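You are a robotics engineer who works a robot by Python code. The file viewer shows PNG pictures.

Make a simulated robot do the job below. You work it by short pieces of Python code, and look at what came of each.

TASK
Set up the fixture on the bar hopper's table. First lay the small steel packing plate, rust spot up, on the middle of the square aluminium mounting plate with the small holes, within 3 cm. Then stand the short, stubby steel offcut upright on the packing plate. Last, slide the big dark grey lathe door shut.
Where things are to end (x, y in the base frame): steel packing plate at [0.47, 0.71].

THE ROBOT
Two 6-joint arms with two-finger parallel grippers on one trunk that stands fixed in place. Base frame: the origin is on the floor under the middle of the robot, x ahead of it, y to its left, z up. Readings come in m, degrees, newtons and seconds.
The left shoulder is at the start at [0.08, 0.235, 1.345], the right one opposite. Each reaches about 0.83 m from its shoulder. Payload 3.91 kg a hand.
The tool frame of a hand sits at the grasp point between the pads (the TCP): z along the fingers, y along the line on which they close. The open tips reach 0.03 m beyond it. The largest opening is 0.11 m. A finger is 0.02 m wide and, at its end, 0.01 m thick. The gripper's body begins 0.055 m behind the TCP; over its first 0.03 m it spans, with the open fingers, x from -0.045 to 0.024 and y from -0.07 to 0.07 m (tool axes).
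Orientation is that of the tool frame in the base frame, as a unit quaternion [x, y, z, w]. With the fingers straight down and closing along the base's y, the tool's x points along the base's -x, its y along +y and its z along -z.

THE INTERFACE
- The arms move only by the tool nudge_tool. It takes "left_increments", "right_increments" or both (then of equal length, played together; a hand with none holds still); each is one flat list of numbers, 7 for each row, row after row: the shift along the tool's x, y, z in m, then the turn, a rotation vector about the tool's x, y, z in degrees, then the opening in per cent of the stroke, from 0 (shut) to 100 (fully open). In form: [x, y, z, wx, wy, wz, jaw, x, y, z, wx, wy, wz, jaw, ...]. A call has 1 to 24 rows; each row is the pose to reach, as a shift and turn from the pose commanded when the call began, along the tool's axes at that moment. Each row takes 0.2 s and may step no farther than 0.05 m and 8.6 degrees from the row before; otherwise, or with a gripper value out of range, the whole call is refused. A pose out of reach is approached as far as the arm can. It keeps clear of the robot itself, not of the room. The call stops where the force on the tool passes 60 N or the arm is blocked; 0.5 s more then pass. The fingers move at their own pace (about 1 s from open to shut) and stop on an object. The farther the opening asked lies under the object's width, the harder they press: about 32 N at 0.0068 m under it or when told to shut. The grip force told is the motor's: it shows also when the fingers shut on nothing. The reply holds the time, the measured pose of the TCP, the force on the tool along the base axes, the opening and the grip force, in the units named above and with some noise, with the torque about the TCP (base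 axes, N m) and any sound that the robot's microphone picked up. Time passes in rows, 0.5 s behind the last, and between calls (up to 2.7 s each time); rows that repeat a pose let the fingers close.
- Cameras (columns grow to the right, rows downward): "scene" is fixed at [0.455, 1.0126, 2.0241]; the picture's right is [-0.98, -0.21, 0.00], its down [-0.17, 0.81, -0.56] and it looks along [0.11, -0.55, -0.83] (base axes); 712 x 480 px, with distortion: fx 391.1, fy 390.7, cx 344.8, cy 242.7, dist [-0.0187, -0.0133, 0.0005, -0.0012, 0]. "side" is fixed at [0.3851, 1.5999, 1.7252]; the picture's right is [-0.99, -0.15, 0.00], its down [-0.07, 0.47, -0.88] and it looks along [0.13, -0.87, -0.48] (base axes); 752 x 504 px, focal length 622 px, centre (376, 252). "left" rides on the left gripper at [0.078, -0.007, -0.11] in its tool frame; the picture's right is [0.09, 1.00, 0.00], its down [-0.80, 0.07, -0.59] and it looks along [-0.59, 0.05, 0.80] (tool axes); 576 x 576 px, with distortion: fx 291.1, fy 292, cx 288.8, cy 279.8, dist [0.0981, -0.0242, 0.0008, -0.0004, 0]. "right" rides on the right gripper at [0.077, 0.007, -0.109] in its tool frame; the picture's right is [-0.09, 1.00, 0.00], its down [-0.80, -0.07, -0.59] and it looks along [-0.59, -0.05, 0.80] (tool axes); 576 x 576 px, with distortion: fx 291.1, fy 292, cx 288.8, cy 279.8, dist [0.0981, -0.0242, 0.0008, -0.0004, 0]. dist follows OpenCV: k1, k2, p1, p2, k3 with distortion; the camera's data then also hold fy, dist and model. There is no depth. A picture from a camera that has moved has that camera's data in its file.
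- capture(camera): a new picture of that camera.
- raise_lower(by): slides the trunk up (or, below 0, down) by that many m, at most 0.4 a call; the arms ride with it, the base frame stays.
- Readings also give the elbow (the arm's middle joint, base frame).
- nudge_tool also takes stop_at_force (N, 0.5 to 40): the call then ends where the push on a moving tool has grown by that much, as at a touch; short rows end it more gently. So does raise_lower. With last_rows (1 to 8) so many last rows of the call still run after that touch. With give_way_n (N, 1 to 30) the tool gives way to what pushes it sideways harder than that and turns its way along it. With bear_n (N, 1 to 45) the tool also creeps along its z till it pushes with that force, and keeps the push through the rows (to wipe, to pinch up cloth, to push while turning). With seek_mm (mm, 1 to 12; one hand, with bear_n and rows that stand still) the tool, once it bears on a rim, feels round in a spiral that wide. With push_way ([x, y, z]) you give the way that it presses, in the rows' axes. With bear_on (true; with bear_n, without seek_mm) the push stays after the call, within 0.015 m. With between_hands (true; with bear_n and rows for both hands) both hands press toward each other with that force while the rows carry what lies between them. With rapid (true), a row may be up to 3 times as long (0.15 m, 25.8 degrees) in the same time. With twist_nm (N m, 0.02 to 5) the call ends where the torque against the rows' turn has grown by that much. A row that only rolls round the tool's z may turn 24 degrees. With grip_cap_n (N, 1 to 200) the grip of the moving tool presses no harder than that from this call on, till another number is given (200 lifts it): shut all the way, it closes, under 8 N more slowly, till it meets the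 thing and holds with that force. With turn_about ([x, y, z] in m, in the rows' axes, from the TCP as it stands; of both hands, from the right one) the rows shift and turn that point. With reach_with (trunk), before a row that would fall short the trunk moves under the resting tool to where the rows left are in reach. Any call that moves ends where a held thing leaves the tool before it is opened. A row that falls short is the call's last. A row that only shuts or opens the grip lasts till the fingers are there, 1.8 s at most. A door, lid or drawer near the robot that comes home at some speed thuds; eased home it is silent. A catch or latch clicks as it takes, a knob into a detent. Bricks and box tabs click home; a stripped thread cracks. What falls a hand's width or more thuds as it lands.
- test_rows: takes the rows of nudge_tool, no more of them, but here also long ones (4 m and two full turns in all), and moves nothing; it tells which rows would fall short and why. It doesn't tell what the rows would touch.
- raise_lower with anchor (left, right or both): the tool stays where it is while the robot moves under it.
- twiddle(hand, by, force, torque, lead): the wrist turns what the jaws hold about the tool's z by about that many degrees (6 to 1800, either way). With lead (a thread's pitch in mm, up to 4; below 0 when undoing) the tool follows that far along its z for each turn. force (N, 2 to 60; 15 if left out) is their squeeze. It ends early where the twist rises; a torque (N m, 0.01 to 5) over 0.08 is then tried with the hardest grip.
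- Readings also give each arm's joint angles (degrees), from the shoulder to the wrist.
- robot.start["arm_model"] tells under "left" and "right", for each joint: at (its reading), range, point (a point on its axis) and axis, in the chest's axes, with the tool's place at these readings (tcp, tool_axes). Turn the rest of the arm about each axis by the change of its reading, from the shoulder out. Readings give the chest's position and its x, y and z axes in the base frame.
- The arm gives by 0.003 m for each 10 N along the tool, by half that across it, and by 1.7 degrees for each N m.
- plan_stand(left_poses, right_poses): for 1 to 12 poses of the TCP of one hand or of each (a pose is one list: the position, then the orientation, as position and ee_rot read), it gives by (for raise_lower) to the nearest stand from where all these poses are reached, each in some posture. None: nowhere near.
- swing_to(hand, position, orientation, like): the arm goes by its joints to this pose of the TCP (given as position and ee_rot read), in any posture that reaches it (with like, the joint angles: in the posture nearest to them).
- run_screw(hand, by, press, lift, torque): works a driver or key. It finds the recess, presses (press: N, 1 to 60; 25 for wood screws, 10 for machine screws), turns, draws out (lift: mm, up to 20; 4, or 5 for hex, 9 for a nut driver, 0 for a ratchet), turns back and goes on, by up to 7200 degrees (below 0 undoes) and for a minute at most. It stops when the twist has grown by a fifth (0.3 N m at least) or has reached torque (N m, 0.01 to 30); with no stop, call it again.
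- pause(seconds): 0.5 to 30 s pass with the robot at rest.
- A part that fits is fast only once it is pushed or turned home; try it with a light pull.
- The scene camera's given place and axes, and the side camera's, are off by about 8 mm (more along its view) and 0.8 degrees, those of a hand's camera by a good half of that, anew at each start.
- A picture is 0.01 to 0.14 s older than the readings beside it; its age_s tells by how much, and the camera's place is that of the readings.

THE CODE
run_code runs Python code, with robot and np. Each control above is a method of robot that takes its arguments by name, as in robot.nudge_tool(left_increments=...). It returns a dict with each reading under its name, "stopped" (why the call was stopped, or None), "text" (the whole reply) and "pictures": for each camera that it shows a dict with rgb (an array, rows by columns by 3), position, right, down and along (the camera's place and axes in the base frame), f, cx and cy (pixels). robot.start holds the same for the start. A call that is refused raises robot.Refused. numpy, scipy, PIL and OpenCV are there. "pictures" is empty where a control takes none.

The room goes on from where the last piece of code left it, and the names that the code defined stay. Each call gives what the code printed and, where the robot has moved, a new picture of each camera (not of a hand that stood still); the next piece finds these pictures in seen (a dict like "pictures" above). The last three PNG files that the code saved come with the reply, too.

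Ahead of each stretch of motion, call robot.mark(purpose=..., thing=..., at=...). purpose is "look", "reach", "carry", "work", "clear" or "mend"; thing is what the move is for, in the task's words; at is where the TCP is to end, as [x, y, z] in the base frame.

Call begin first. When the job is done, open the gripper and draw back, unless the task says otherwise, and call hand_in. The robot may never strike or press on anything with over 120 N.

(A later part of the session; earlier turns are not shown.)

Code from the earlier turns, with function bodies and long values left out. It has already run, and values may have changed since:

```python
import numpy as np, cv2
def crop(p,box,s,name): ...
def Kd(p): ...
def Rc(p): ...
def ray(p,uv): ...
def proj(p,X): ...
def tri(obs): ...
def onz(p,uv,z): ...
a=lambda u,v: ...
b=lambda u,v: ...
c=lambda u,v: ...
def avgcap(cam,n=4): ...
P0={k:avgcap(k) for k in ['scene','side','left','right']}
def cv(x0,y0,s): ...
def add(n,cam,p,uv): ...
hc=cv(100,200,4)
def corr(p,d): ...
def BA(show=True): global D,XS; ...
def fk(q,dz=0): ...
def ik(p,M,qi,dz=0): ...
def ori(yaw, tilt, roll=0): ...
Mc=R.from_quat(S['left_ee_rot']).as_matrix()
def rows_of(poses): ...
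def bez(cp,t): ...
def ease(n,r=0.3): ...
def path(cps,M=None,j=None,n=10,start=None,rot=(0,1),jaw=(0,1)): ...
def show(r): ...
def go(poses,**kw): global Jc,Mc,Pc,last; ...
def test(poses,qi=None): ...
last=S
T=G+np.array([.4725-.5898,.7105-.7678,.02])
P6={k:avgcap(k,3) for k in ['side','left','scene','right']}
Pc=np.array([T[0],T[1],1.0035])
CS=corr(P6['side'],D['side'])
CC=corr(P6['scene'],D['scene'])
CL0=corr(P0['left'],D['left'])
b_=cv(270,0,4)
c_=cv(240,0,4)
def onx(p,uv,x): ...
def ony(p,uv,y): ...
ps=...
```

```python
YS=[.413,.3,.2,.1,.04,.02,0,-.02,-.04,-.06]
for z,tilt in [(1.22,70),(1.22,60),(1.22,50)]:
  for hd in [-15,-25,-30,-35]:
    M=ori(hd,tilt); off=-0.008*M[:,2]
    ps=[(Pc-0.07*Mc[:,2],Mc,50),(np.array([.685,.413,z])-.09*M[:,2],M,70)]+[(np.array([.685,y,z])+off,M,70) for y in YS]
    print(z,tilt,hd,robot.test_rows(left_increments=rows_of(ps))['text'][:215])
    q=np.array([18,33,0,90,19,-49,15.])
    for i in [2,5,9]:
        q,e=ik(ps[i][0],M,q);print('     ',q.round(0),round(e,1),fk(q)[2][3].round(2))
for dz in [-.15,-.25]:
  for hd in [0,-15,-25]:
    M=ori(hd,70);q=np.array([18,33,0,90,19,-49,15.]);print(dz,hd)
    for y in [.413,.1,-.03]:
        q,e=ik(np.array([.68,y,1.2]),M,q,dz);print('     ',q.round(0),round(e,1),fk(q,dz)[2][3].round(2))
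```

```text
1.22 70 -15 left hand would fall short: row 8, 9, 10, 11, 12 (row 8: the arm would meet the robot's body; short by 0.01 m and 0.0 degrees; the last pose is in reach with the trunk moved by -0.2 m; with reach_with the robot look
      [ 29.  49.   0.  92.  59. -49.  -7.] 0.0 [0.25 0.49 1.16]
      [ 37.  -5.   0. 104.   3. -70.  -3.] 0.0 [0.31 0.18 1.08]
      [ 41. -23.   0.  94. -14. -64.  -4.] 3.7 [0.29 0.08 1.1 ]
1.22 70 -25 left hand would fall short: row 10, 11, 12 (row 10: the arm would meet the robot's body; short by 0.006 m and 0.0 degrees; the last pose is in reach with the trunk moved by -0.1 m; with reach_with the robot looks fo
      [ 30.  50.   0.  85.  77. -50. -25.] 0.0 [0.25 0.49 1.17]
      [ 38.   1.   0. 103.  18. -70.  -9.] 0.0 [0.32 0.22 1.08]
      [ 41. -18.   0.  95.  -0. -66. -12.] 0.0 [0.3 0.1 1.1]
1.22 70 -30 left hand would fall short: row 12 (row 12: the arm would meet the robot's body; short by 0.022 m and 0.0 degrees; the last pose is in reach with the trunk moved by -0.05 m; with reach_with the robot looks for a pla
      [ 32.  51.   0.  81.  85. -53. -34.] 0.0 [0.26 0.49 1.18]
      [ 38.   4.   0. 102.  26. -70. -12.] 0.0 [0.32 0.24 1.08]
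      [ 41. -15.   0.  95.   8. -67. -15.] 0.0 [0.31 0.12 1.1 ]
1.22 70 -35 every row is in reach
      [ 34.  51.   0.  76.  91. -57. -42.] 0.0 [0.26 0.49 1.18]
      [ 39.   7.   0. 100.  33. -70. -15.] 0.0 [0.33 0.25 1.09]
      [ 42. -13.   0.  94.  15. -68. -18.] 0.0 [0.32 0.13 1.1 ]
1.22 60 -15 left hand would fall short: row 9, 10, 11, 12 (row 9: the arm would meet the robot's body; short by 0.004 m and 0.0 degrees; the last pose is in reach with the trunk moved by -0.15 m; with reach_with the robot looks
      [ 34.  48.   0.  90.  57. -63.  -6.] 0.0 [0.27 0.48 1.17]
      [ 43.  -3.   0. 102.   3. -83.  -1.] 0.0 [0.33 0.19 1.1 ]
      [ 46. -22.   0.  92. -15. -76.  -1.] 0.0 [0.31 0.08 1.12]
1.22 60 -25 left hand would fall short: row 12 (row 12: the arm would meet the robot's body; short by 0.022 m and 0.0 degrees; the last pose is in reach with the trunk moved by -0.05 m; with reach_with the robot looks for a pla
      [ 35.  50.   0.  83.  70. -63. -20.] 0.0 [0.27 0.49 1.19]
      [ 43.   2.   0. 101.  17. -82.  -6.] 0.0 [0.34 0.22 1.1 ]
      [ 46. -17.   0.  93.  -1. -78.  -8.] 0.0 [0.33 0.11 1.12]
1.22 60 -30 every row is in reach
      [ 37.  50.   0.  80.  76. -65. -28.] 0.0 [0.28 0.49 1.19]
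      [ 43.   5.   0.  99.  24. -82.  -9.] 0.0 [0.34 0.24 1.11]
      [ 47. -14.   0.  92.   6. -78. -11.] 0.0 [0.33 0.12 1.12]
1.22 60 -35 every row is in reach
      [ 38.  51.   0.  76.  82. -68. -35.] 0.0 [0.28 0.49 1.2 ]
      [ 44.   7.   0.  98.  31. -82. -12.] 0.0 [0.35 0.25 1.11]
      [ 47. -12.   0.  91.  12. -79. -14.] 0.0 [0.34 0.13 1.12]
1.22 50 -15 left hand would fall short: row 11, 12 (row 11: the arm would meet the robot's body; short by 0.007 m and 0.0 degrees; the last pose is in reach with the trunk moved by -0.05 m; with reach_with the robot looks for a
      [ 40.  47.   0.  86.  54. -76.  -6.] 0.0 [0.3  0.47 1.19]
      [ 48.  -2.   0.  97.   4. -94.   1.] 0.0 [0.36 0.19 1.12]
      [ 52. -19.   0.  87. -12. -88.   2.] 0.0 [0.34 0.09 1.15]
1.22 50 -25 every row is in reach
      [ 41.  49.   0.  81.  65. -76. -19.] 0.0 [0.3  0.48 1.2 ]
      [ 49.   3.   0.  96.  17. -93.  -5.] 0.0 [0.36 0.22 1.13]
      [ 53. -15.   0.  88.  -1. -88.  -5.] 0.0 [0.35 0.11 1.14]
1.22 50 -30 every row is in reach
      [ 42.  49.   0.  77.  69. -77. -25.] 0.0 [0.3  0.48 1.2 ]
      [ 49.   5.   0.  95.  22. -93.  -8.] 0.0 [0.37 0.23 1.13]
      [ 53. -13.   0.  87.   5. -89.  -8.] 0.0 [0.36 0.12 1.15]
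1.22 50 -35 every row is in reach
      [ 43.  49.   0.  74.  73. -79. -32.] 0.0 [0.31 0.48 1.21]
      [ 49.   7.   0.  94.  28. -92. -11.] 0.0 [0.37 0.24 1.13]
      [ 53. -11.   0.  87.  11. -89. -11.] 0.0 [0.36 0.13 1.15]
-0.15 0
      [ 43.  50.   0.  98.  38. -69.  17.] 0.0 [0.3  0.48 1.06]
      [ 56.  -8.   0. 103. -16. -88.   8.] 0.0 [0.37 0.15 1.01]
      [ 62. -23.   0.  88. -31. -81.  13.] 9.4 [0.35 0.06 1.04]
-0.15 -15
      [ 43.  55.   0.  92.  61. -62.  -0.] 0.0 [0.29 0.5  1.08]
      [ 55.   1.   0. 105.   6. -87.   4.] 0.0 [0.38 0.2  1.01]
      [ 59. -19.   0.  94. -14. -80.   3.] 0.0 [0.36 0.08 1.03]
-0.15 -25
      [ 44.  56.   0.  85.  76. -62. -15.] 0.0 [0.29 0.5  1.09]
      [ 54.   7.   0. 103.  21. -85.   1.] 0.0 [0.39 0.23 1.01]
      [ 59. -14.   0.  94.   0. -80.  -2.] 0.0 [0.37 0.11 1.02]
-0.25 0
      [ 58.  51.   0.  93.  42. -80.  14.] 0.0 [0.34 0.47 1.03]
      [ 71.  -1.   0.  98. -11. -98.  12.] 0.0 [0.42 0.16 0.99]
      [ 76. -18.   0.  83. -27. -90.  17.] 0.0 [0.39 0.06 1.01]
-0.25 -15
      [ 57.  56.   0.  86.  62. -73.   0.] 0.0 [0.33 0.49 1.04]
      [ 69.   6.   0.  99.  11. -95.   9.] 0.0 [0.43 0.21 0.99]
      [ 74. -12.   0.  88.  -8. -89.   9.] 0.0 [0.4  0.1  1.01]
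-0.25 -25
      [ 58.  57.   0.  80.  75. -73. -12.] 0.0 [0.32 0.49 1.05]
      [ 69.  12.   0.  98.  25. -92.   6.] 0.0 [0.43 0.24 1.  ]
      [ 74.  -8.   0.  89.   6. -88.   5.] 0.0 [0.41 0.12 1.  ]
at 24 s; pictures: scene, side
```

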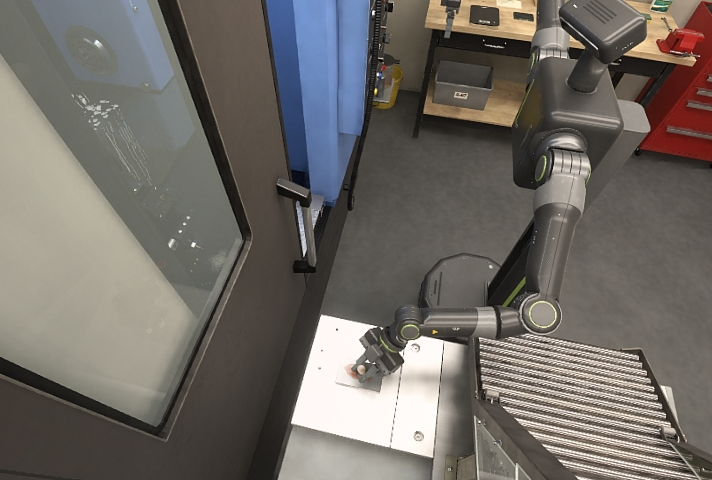

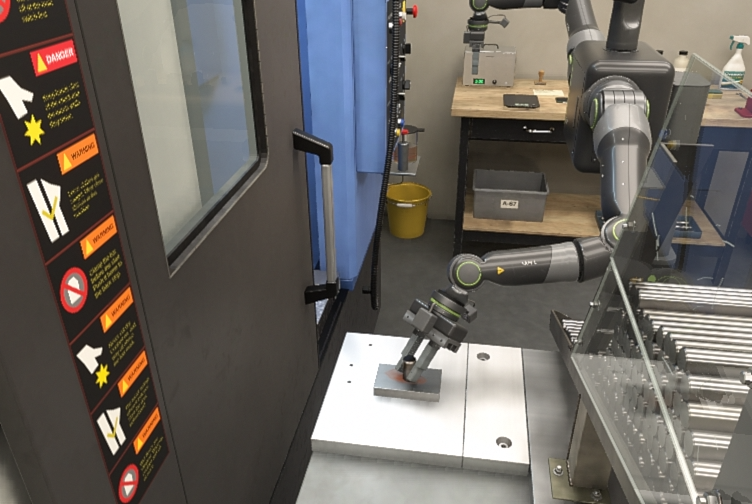

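```python
Md=ori(-27,60); H=np.array([.685,.413,1.225]); PRE=H-0.085*Md[:,2]
E=Pc-0.045*Mc[:,2]+[0,0,.02]
A=[(Pc.copy(),Mc,48.)]; A+=path([Pc-0.03*Mc[:,2],E],n=5,start=A[-1])
B=path([E+[-.01,-.03,.08],PRE-0.08*Md[:,2],PRE],M=Md,j=62,n=16,start=A[-1])
t=robot.test_rows(left_increments=rows_of(A+B))['text'];print(t)
q=np.array(last['left_joint angles'])
for p,M,j in A+B:
    q,e=ik(p,M,q);print(p,q.round(0),fk(q)[2][3].round(2),round(e,1))
robot.mark(purpose='clear',thing='steel offcut',at=[float(x) for x in E])
r=go(A)
P7={k:avgcap(k,2) for k in ['side']}
crop(P7['side'],(320,260,520,420),5,'b.png')
```

```text
left hand would fall short: row 12, 13, 14, 15, 16, 17, 22 (row 12: the arm can't take that pose from this posture; short by 0.019 m and 4.0 degrees; another posture of the arm reaches the last pose; with reach_with the robot looks for a place from which the rows are in reach)
[0.4662 0.704  1.0035] [  0.  63.   0.  78.  36. -54.  46.] [0.1  0.55 1.18] 0.0
[0.4638 0.7015 1.0079] [ -1.  64.   0.  80.  36. -54.  47.] [0.1  0.55 1.19] 0.0
[0.4572 0.6946 1.0219] [ -3.  66.   0.  84.  37. -55.  50.] [0.09 0.56 1.2 ] 0.0
[0.4517 0.689  1.0369] [ -5.  69.   0.  87.  38. -56.  53.] [0.08 0.56 1.22] 0.0
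[0.4474 0.6845 1.0526] [ -7.  72.   0.  90.  40. -57.  56.] [0.08 0.57 1.24] 0.0
[0.4462 0.6832 1.058 ] [ -8.  74.   0.  91.  41. -57.  57.] [0.07 0.57 1.25] 0.0
[0.4458 0.6819 1.0613] [ -8.  74.   0.  92.  41. -56.  57.] [0.07 0.57 1.25] 0.0
[0.4456 0.6774 1.0711] [-10.  77.   0.  93.  43. -54.  58.] [0.07 0.58 1.27] 0.0
[0.4473 0.6687 1.0867] [-13.  81.   0.  96.  46. -50.  59.] [0.07 0.58 1.29] 0.0
[0.4522 0.6552 1.1073] [-17.  87.   0.  98.  49. -44.  60.] [0.07 0.59 1.33] 0.0
[0.4611 0.6364 1.132 ] [-22.  95.   0. 101.  51. -35.  63.] [0.07 0.58 1.38] 0.0
[0.4729 0.6155 1.1567] [-30. 107.   0. 102.  49. -23.  73.] [0.1  0.57 1.44] 2.5
[0.4864 0.5939 1.1799] [-26. 107.   0. 103.  57. -22.  62.] [0.1  0.57 1.44] 7.1
[0.5013 0.5718 1.2018] [-22. 107.   0. 103.  67. -20.  49.] [0.1  0.57 1.44] 7.1
[0.5177 0.5492 1.2221] [-19. 107.   0. 104.  78. -19.  34.] [0.1  0.57 1.44] 2.4
[0.5356 0.5263 1.2406] [-27. 119.   0. 102. 122.  -4.  -4.] [0.13 0.55 1.5 ] 0.0
[0.5552 0.5031 1.2567] [-26. 122.   0. 103. 164.  -4. -47.] [0.14 0.54 1.52] 12.9
[0.5758 0.4811 1.2684] [-24. 124.   0. 104. 164.  -5. -48.] [0.14 0.53 1.53] 32.8
[0.5939 0.4644 1.2733] [-23. 127.   0. 106. 164.  -4. -48.] [0.15 0.52 1.54] 52.1
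[0.608  0.4534 1.2724] [-24. 131.   0. 107. 164.  -2. -47.] [0.16 0.51 1.55] 68.4
[0.6166 0.4479 1.2692] [-48. 147.   0.  87.  72.  37.  56.] [0.26 0.45 1.55] 1.8
[0.6194 0.4464 1.2675] [-49. 147.   0.  87.  73.  38.  55.] [0.26 0.45 1.55] 5.2
clock: 26.1
left_position: [0.4458, 0.6824, 1.0592]
left_ee_rot: [-0.368, 0.865, 0.134, 0.314]
left_ft_force: [0.7, -0.8, -1.0]
left_moment: [0.01, -0.01, -0.02]
left_grip_width: 0.0532
left_grasp_force: 0.1
left_joint angles: [-8.6, 74.6, 0.0, 91.7, 41.2, -56.5, 58.1]
left_elbow: [0.0706, 0.5726, 1.2504]
left joints allow a turn about the tool's z of: [230.0, -110.0]
trunk travel left (down, up): [-0.84, 0.1]
chest position: [0.0043, -0.0005, 1.345]
chest axes: [[1.0, 0.0, -0.0024], [0.0, 1.0, -0.0002], [0.0024, 0.0002, 1.0]]
cmd [0.4462 0.6832 1.058 ]
at 26 s; pictures: scene, left, side, b.png
```

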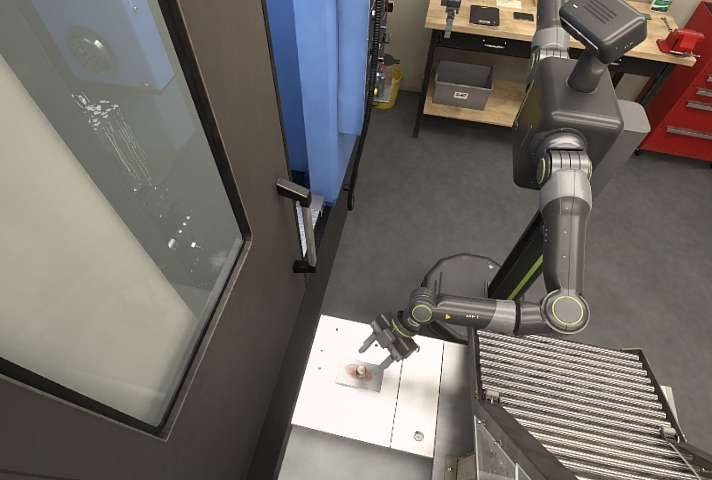

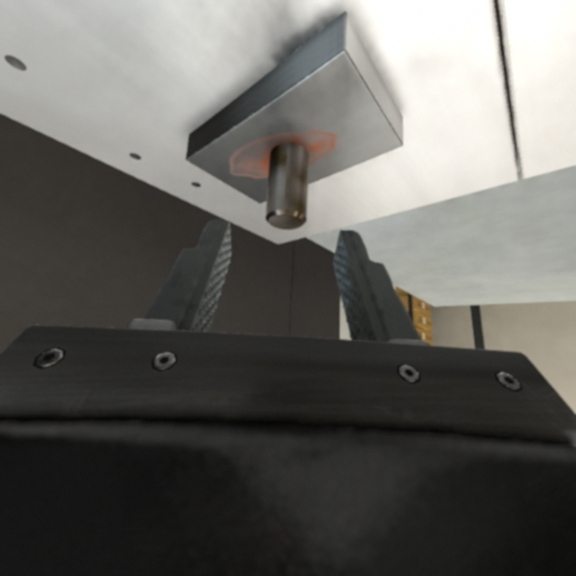

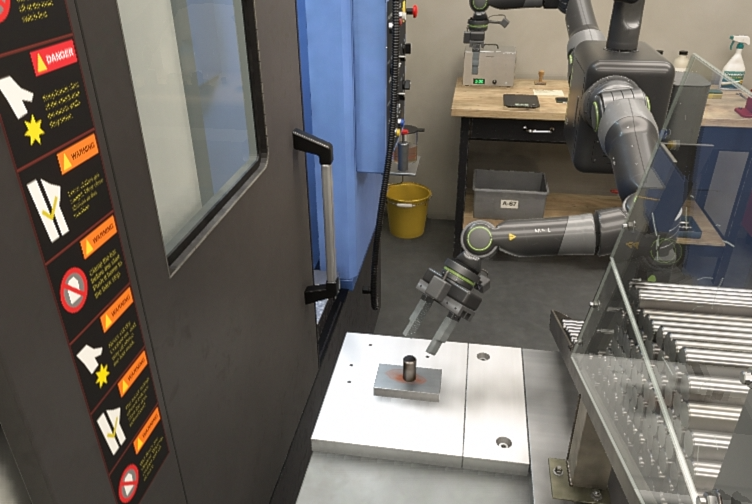

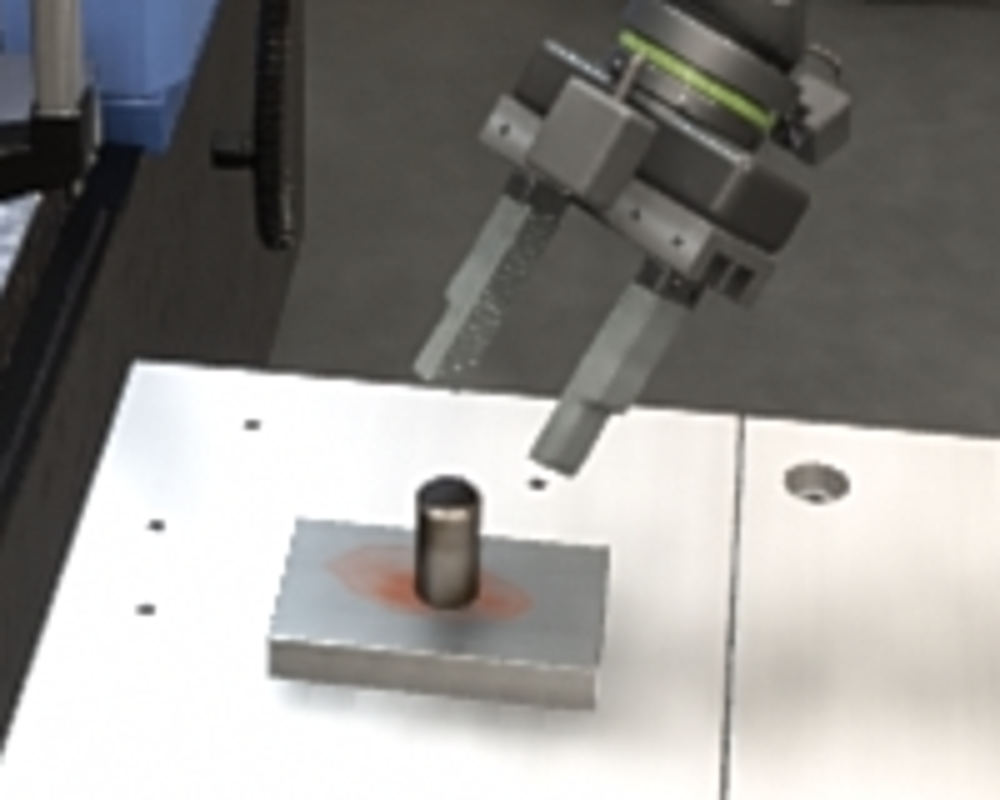

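```python
PRE=H-0.075*np.array([Md[0,2],Md[1,2],0])/np.hypot(Md[0,2],Md[1,2])+[0,0,0.005]
qa=np.array(last['left_joint angles']);qb,e=ik(PRE,Md,np.array([30,50,0,90,70,-60,-20.]));print(PRE,qb,e)
for s in np.linspace(0,1,7): print(fk(qa+(qb-qa)*s)[0])
B=path([Pc+[0.02,-.05,.04],PRE+[-.06,.04,-.03],PRE],M=Md,j=62,n=16)
test(B)
```

```text
[0.6182 0.447  1.23  ] [ 24.5593  62.5766   0.      91.0215  84.4781 -57.3485 -21.2548] 3.476785207543613e-13
[0.4437 0.6828 1.0609]
[0.4789 0.6487 1.0719]
[0.5136 0.6116 1.0897]
[0.5464 0.5722 1.1147]
[0.5757 0.5311 1.1468]
[0.6    0.4891 1.1854]
[0.6182 0.447  1.23  ]
every row is in reach
[0.447 0.681 1.06 ] 48 [ -8.  74.   0.  92.  41. -57.  57.] 0.0 el [0.07 0.57 1.25] wr [0.36 0.59 1.21]
[0.45  0.674 1.065] 49 [ -9.  75.   0.  93.  42. -55.  57.] 0.0 el [0.07 0.57 1.25] wr [0.36 0.59 1.21]
[0.456 0.662 1.074] 49 [-10.  76.   0.  95.  43. -53.  56.] 0.0 el [0.07 0.58 1.26] wr [0.36 0.58 1.22]
[0.465 0.646 1.087] 50 [-10.  78.   0.  97.  44. -51.  55.] 0.0 el [0.07 0.58 1.27] wr [0.36 0.57 1.23]
[0.477 0.625 1.102] 51 [-11.  80.   0. 100.  47. -47.  52.] 0.0 el [0.07 0.58 1.28] wr [0.36 0.56 1.24]
[0.49  0.603 1.118] 53 [-10.  81.   0. 102.  50. -44.  48.] 0.0 el [0.07 0.58 1.29] wr [0.36 0.56 1.25]
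[0.504 0.581 1.134] 54 [ -8.  82.   0. 103.  53. -42.  41.] 0.0 el [0.08 0.58 1.29] wr [0.37 0.55 1.26]
[0.519 0.559 1.149] 55 [ -5.  81.   0. 103.  58. -41.  33.] 0.0 el [0.09 0.58 1.29] wr [0.37 0.54 1.27]
[0.534 0.538 1.165] 56 [ -1.  79.   0. 103.  64. -41.  24.] 0.0 el [0.1  0.58 1.28] wr [0.38 0.54 1.28]
[0.55  0.517 1.18 ] 57 [  3.  77.   0. 102.  69. -42.  14.] 0.0 el [0.11 0.58 1.27] wr [0.4  0.53 1.29]
[0.567 0.496 1.195] 59 [  9.  73.   0. 100.  75. -45.   4.] 0.0 el [0.13 0.57 1.25] wr [0.41 0.53 1.3 ]
[0.584 0.477 1.208] 60 [ 14.  70.   0.  98.  79. -49.  -5.] 0.0 el [0.15 0.56 1.24] wr [0.43 0.52 1.31]
[0.598 0.463 1.218] 61 [ 19.  67.   0.  96.  82. -53. -12.] 0.0 el [0.17 0.55 1.23] wr [0.45 0.52 1.32]
[0.609 0.454 1.225] 61 [ 22.  65.   0.  93.  83. -55. -17.] 0.0 el [0.19 0.55 1.22] wr [0.46 0.52 1.32]
[0.616 0.449 1.229] 62 [ 24.  63.   0.  92.  84. -57. -20.] 0.0 el [0.2  0.54 1.22] wr [0.47 0.52 1.32]
[0.618 0.447 1.23 ] 62 [ 25.  63.   0.  91.  84. -57. -21.] 0.0 el [0.2  0.54 1.21] wr [0.47 0.52 1.32]
at 26 s; pictures: scene, side
```

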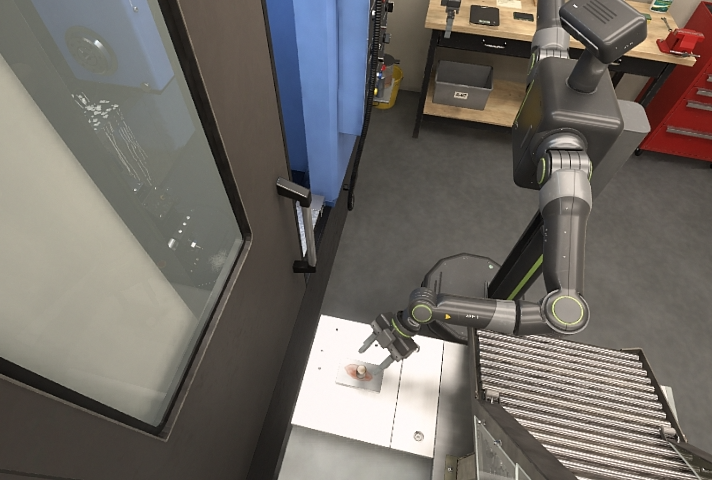

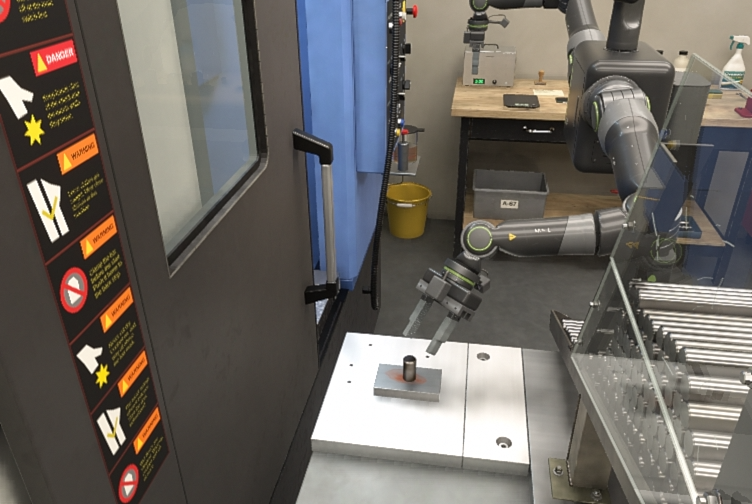

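```python
B=path([[.495,.615,1.095],[.56,.485,1.185],PRE],M=Md,j=62,n=16)
t=robot.test_rows(left_increments=rows_of(B))['text'];print(t)
if 'every row' in t:
    robot.mark(purpose='reach',thing='lathe door handle',at=[.678,.417,1.228])
    r=go(B)
    P8={k:avgcap(k,3) for k in ['side','left','scene']}
    crop(P8['left'],(0,0,576,400),2,'a.png')
    crop(P8['side'],(270,80,470,320),4,'b.png')
```

```text
every row is in reach
clock: 30.2
left_position: [0.6167, 0.4468, 1.2294]
left_ee_rot: [0.202, 0.842, -0.115, 0.486]
left_ft_force: [0.1, -0.6, 0.6]
left_moment: [-0.01, -0.01, 0.02]
left_grip_width: 0.0674
left_grasp_force: 0.1
left_joint angles: [23.8, 63.7, 0.0, 91.7, 85.3, -56.7, -21.1]
left_elbow: [0.1931, 0.5382, 1.2177]
left joints allow a turn about the tool's z of: [150.0, -190.0]
trunk travel left (down, up): [-0.84, 0.1]
chest position: [0.0026, 0.0004, 1.3452]
chest axes: [[1.0, 0.0, -0.0031], [0.0, 1.0, 0.0002], [0.0031, -0.0002, 1.0]]
cmd [0.6182 0.447  1.23  ]
at 30 s; pictures: scene, left, side, a.png, b.png
```

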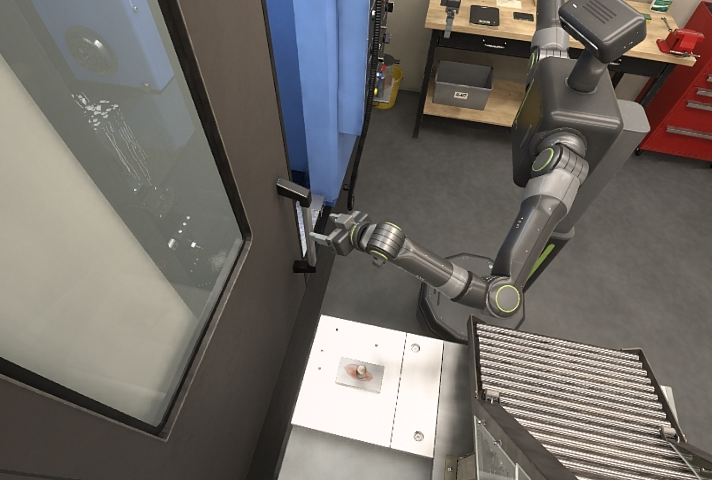

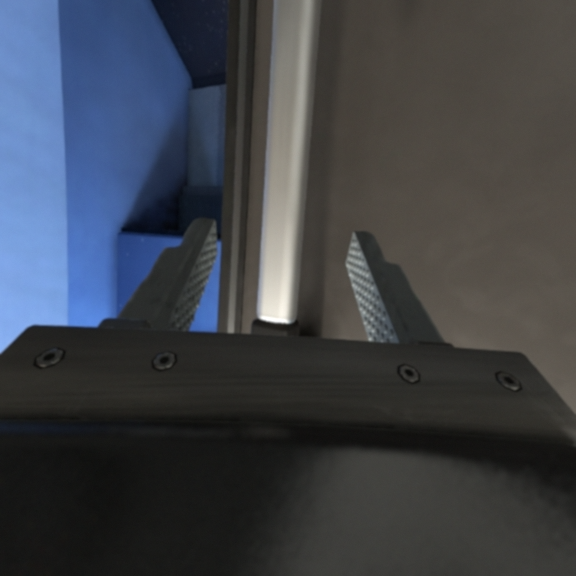

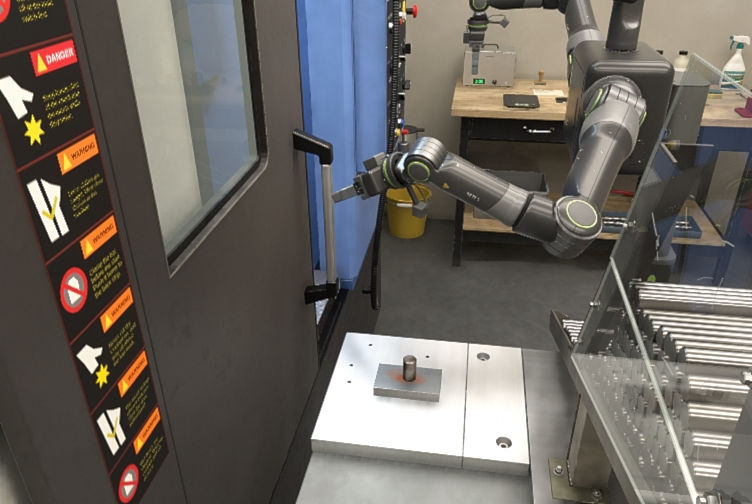

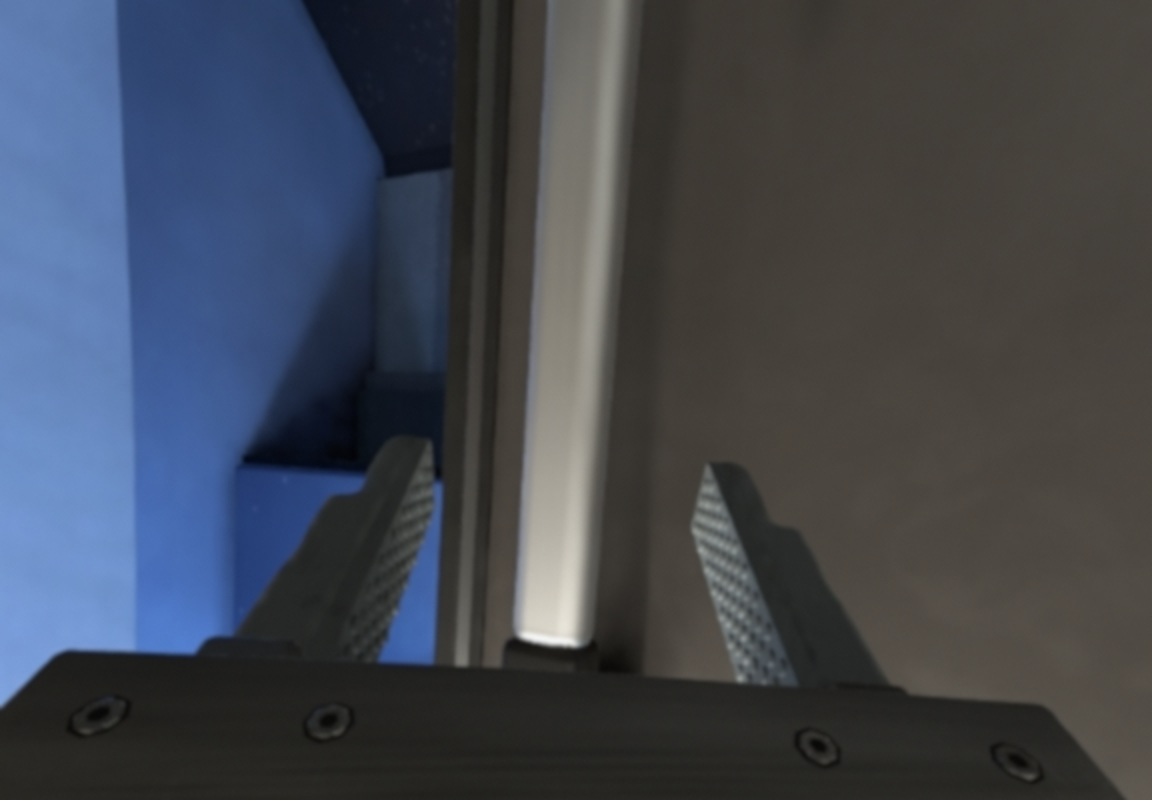

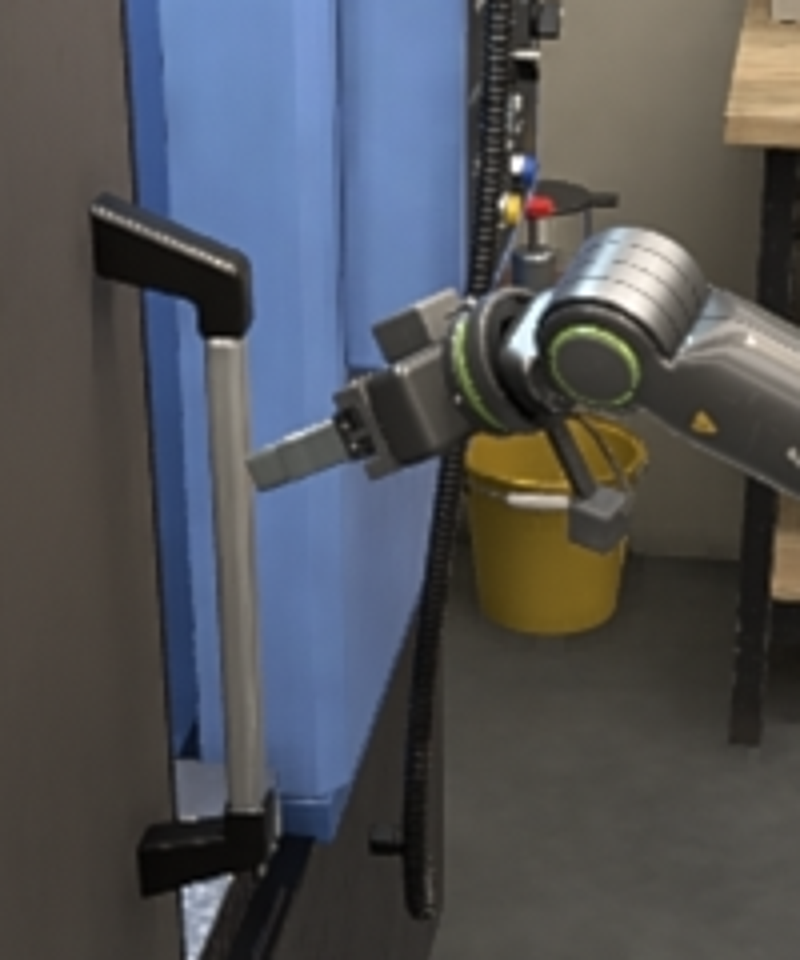

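```python
la=cv(0,0,2);CL=corr(P8['left'],D['left'])
def vline(obs):
    A=[];b=[]
    for p,uv in obs:
        o,v=ray(p,uv);n=np.array([-v[1],v[0]]);n/=np.linalg.norm(n);A.append(n);b.append(n@o[:2])
    x=np.linalg.lstsq(A,b,rcond=None)[0];return x,np.array(A)@x-b
print('bar',vline([(CL,la(555,620)),(CL,la(593,20)),(CS,b_(235.5,900)),(CL0,hc(717,540)),(CC,c_(276,950))]))
print('edges',[onx(CL,la(*u),.685) for u in [(516,620),(594,620)]], 'top',onx(CL,la(552,642),.677))
print('door edge',vline([(CL,la(494,400)),(CL0,hc(570,530))]),vline([(CL,la(445,400)),(CL0,hc(520,455))]))
print('jamb inner',vline([(CL,la(131,400)),(CS,b_(168,450)),(CC,c_(245,350))]))
```

```text
bar (array([0.6855, 0.4119]), array([ 0.0004,  0.0011,  0.0002, -0.0011, -0.001 ]))
edges [array([0.685 , 0.3958, 1.2633]), array([0.685 , 0.4266, 1.2586])] top [0.677  0.4149 1.2668]
door edge (array([0.7453, 0.3423]), array([-0., -0.])) (array([0.753, 0.308]), array([0., 0.]))
jamb inner (array([ 0.8506, -0.1089]), array([ 0.0001,  0.0004, -0.0005]))
at 30 s; pictures: none, as the robot has not moved
```

```python
H=np.array([.6858,.4112,1.225]);G=H-0.006*Md[:,2]
ps=path([G],j=52,n=6); ps+=[(ps[-1][0],ps[-1][1],0)]
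t=robot.test_rows(left_increments=rows_of(ps+[(G+[0,-d,0],Md,0) for d in [.1,.2,.3,.38,.4,.41,.42,.43,.44,.45]]))['text'];print(t)
if 'every row' in t:
    r=go(ps)
    P9={k:avgcap(k,2) for k in ['side']}
    crop(P9['side'],(270,80,470,320),4,'b.png')
```

```text
every row is in reach
clock: 32.7
left_position: [0.6803, 0.4151, 1.2287]
left_ee_rot: [0.204, 0.842, -0.116, 0.486]
left_ft_force: [2.2, 1.7, 2.1]
left_moment: [-0.05, 0.06, -0.02]
left_grip_width: 0.0333
left_grasp_force: 31.9
left_joint angles: [36.0, 50.9, 0.0, 82.7, 73.2, -64.1, -23.0]
left_elbow: [0.2737, 0.4895, 1.1925]
left joints allow a turn about the tool's z of: [150.0, -190.0]
trunk travel left (down, up): [-0.84, 0.1]
chest position: [0.0046, -0.0001, 1.3444]
chest axes: [[1.0, 0.0, -0.0037], [0.0, 1.0, 0.0002], [0.0037, -0.0002, 1.0]]
cmd [0.6812 0.4136 1.228 ]
at 33 s; pictures: scene, left, side, b.png
```

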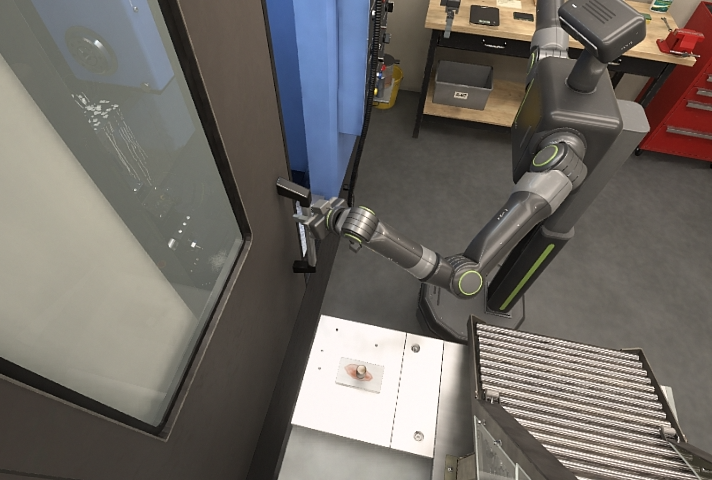

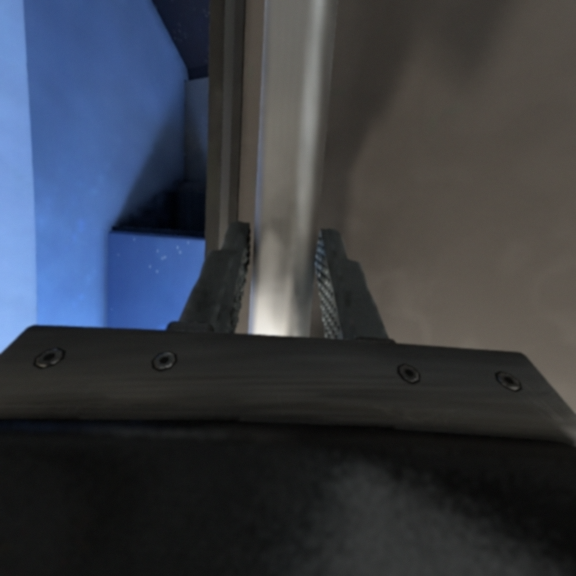

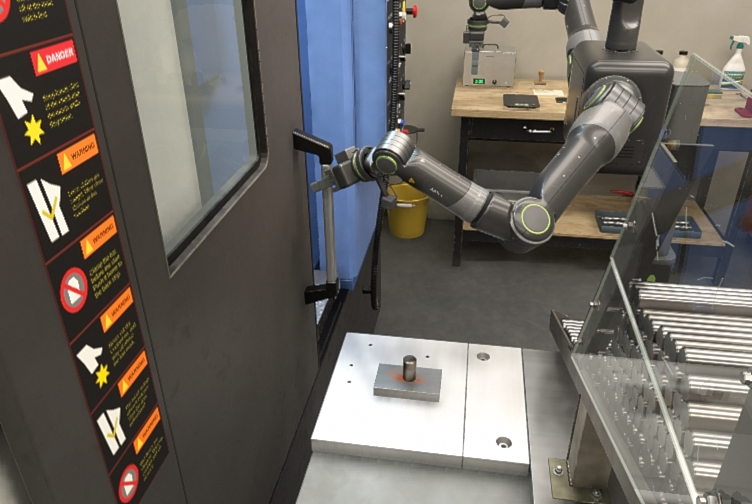

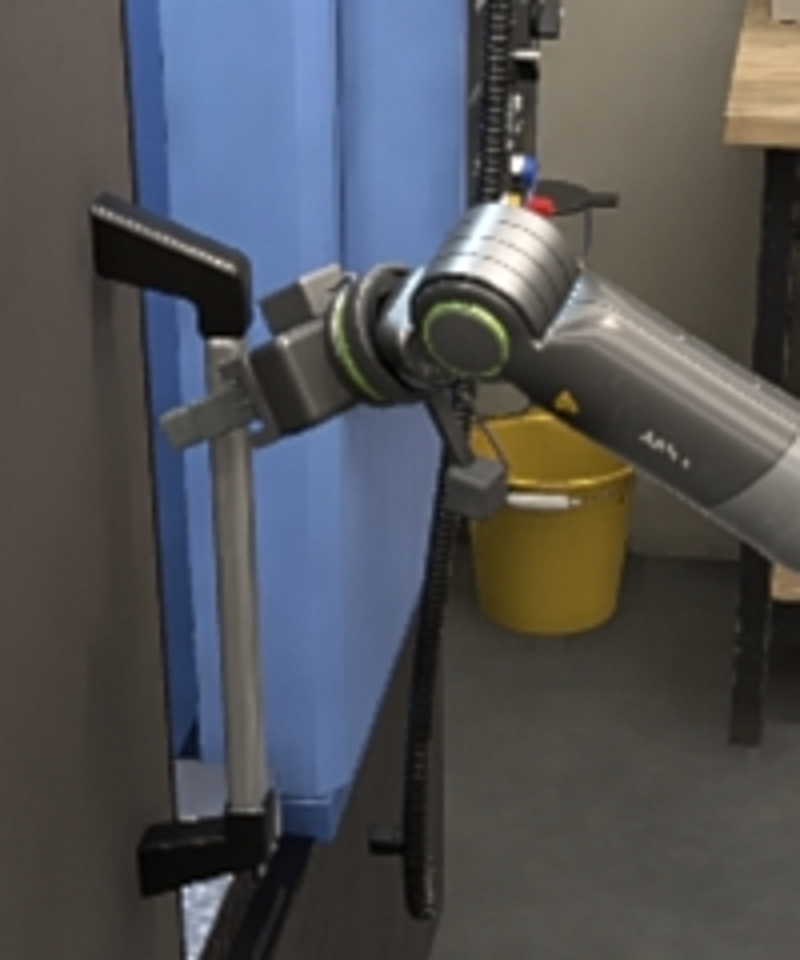

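```python
robot.mark(purpose='work',thing='lathe door',at=[float(G[0]),float(G[1]-.41),float(G[2])])
ps=path([G+[0,-.365,0]],n=24)
r=go(ps)
P10={k:avgcap(k,2) for k in ['side','scene','left']}
crop(P10['scene'],(240,0,420,300),4,'c.png')
```

```text
clock: 37.8
left_position: [0.6809, 0.0557, 1.2285]
left_ee_rot: [0.189, 0.845, -0.109, 0.489]
left_ft_force: [3.4, 11.2, 2.0]
left_moment: [-0.18, -0.09, 0.82]
left_grip_width: 0.0334
left_grasp_force: 32.1
left_joint angles: [45.0, -5.8, 0.0, 99.1, 9.6, -82.5, -7.1]
left_elbow: [0.3407, 0.1705, 1.1091]
left joints allow a turn about the tool's z of: [160.0, -180.0]
trunk travel left (down, up): [-0.84, 0.1]
chest position: [0.0066, -0.0005, 1.3441]
chest axes: [[1.0, 0.0001, -0.004], [-0.0001, 1.0, -0.0004], [0.004, 0.0004, 1.0]]
cmd [0.6812 0.0486 1.228 ]
at 38 s; pictures: scene, left, side, c.png
```

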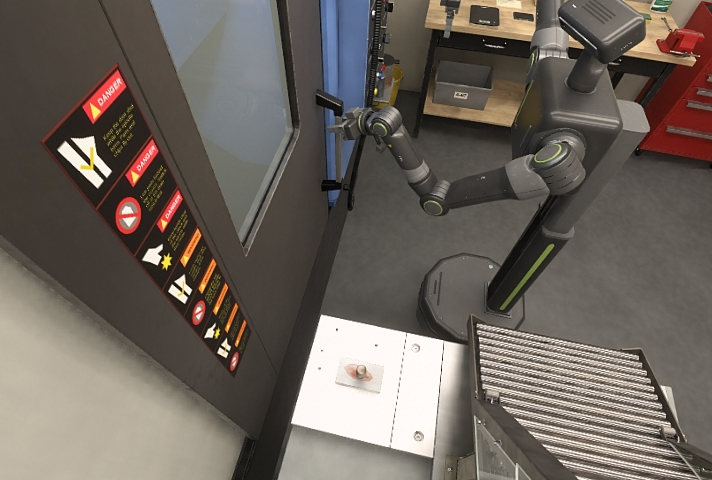

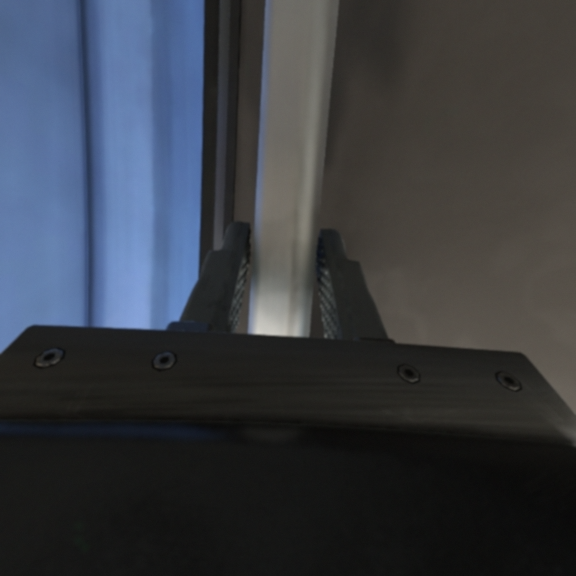

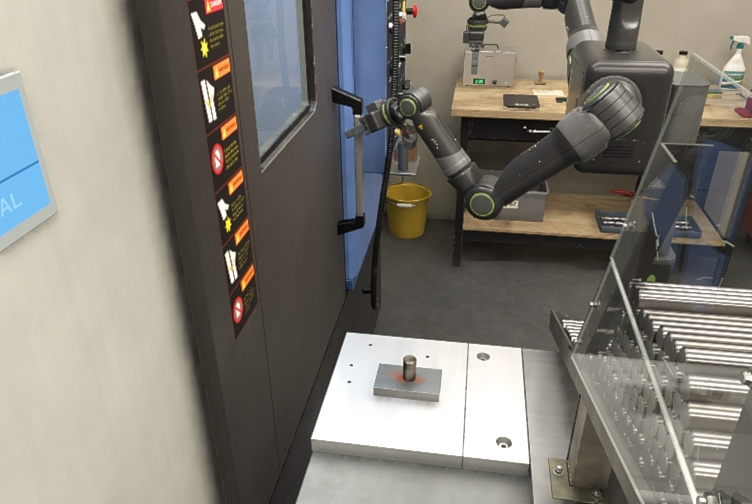

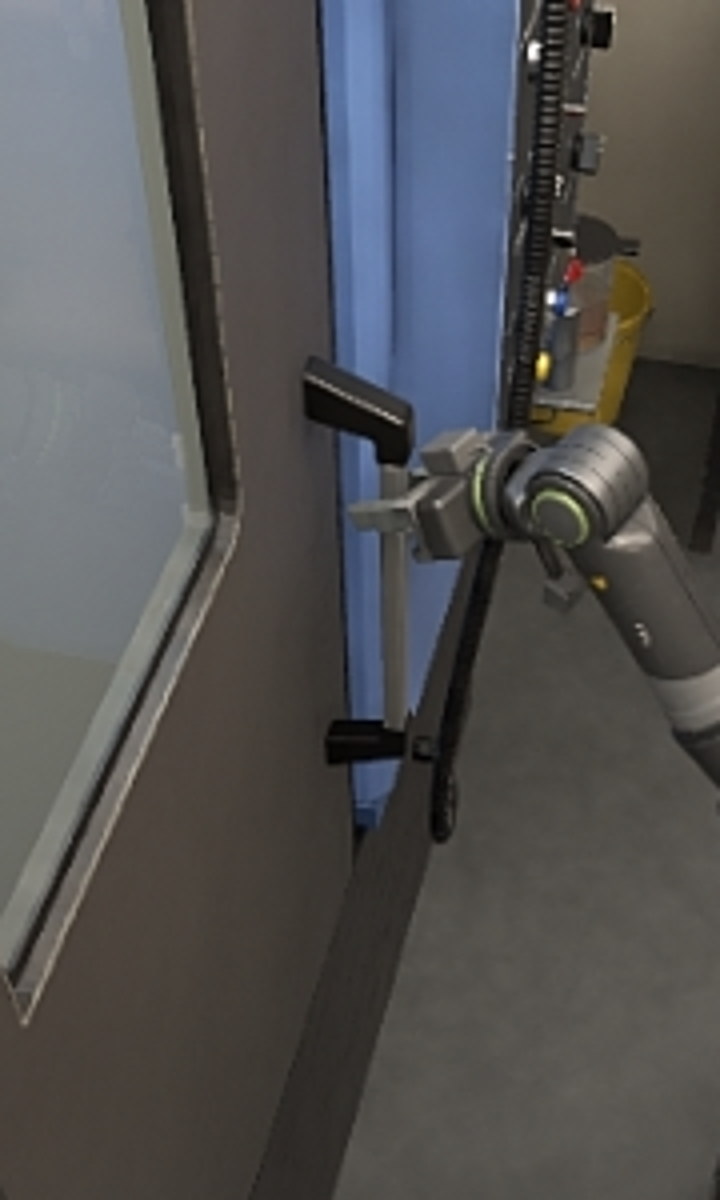

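```python
ds=np.r_[np.arange(1,9)*.005,.04+np.arange(1,16)*.003]
ps=[(Pc+[0,-d,0],Md,0) for d in ds]
r=go(ps,stop_at_force=16)
P11={k:avgcap(k,3) for k in ['side','scene','left','right']}
crop(P11['scene'],(300,160,380,240),10,'c.png')
crop(P11['right'],(400,180,576,340),5,'b.png')
crop(P0['right'],(400,180,576,340),5,'a.png')
```

```text
STOPPED stopped in row 13 (left hand): the force on the tool changed by as much as was asked; the commanded pose now lies on the row's line, as far along as the tool got
clock: 41.0
left_position: [0.6814, 0.0148, 1.2275]
left_ee_rot: [0.186, 0.846, -0.107, 0.488]
left_ft_force: [0.3, 14.3, 1.9]
left_moment: [-0.16, 0.08, -0.05]
left_grip_width: 0.0334
left_grasp_force: 32.3
left_joint angles: [46.3, -12.0, 0.0, 96.1, 3.0, -81.0, -7.3]
left_elbow: [0.3354, 0.1341, 1.1146]
left joints allow a turn about the tool's z of: [160.0, -180.0]
trunk travel left (down, up): [-0.84, 0.1]
chest position: [0.0053, 0.0007, 1.3446]
chest axes: [[1.0, -0.0013, -0.0036], [0.0013, 1.0, -0.0005], [0.0036, 0.0004, 1.0]]
heard: thud
stopped in row 13 (left hand): the force on the tool changed by as much as was asked; the commanded pose now lies on the row's line, as far along as the tool got
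cmd [0.6814 0.0148 1.2275]
at 41 s; pictures: scene, left, side, c.png, b.png, a.png
```

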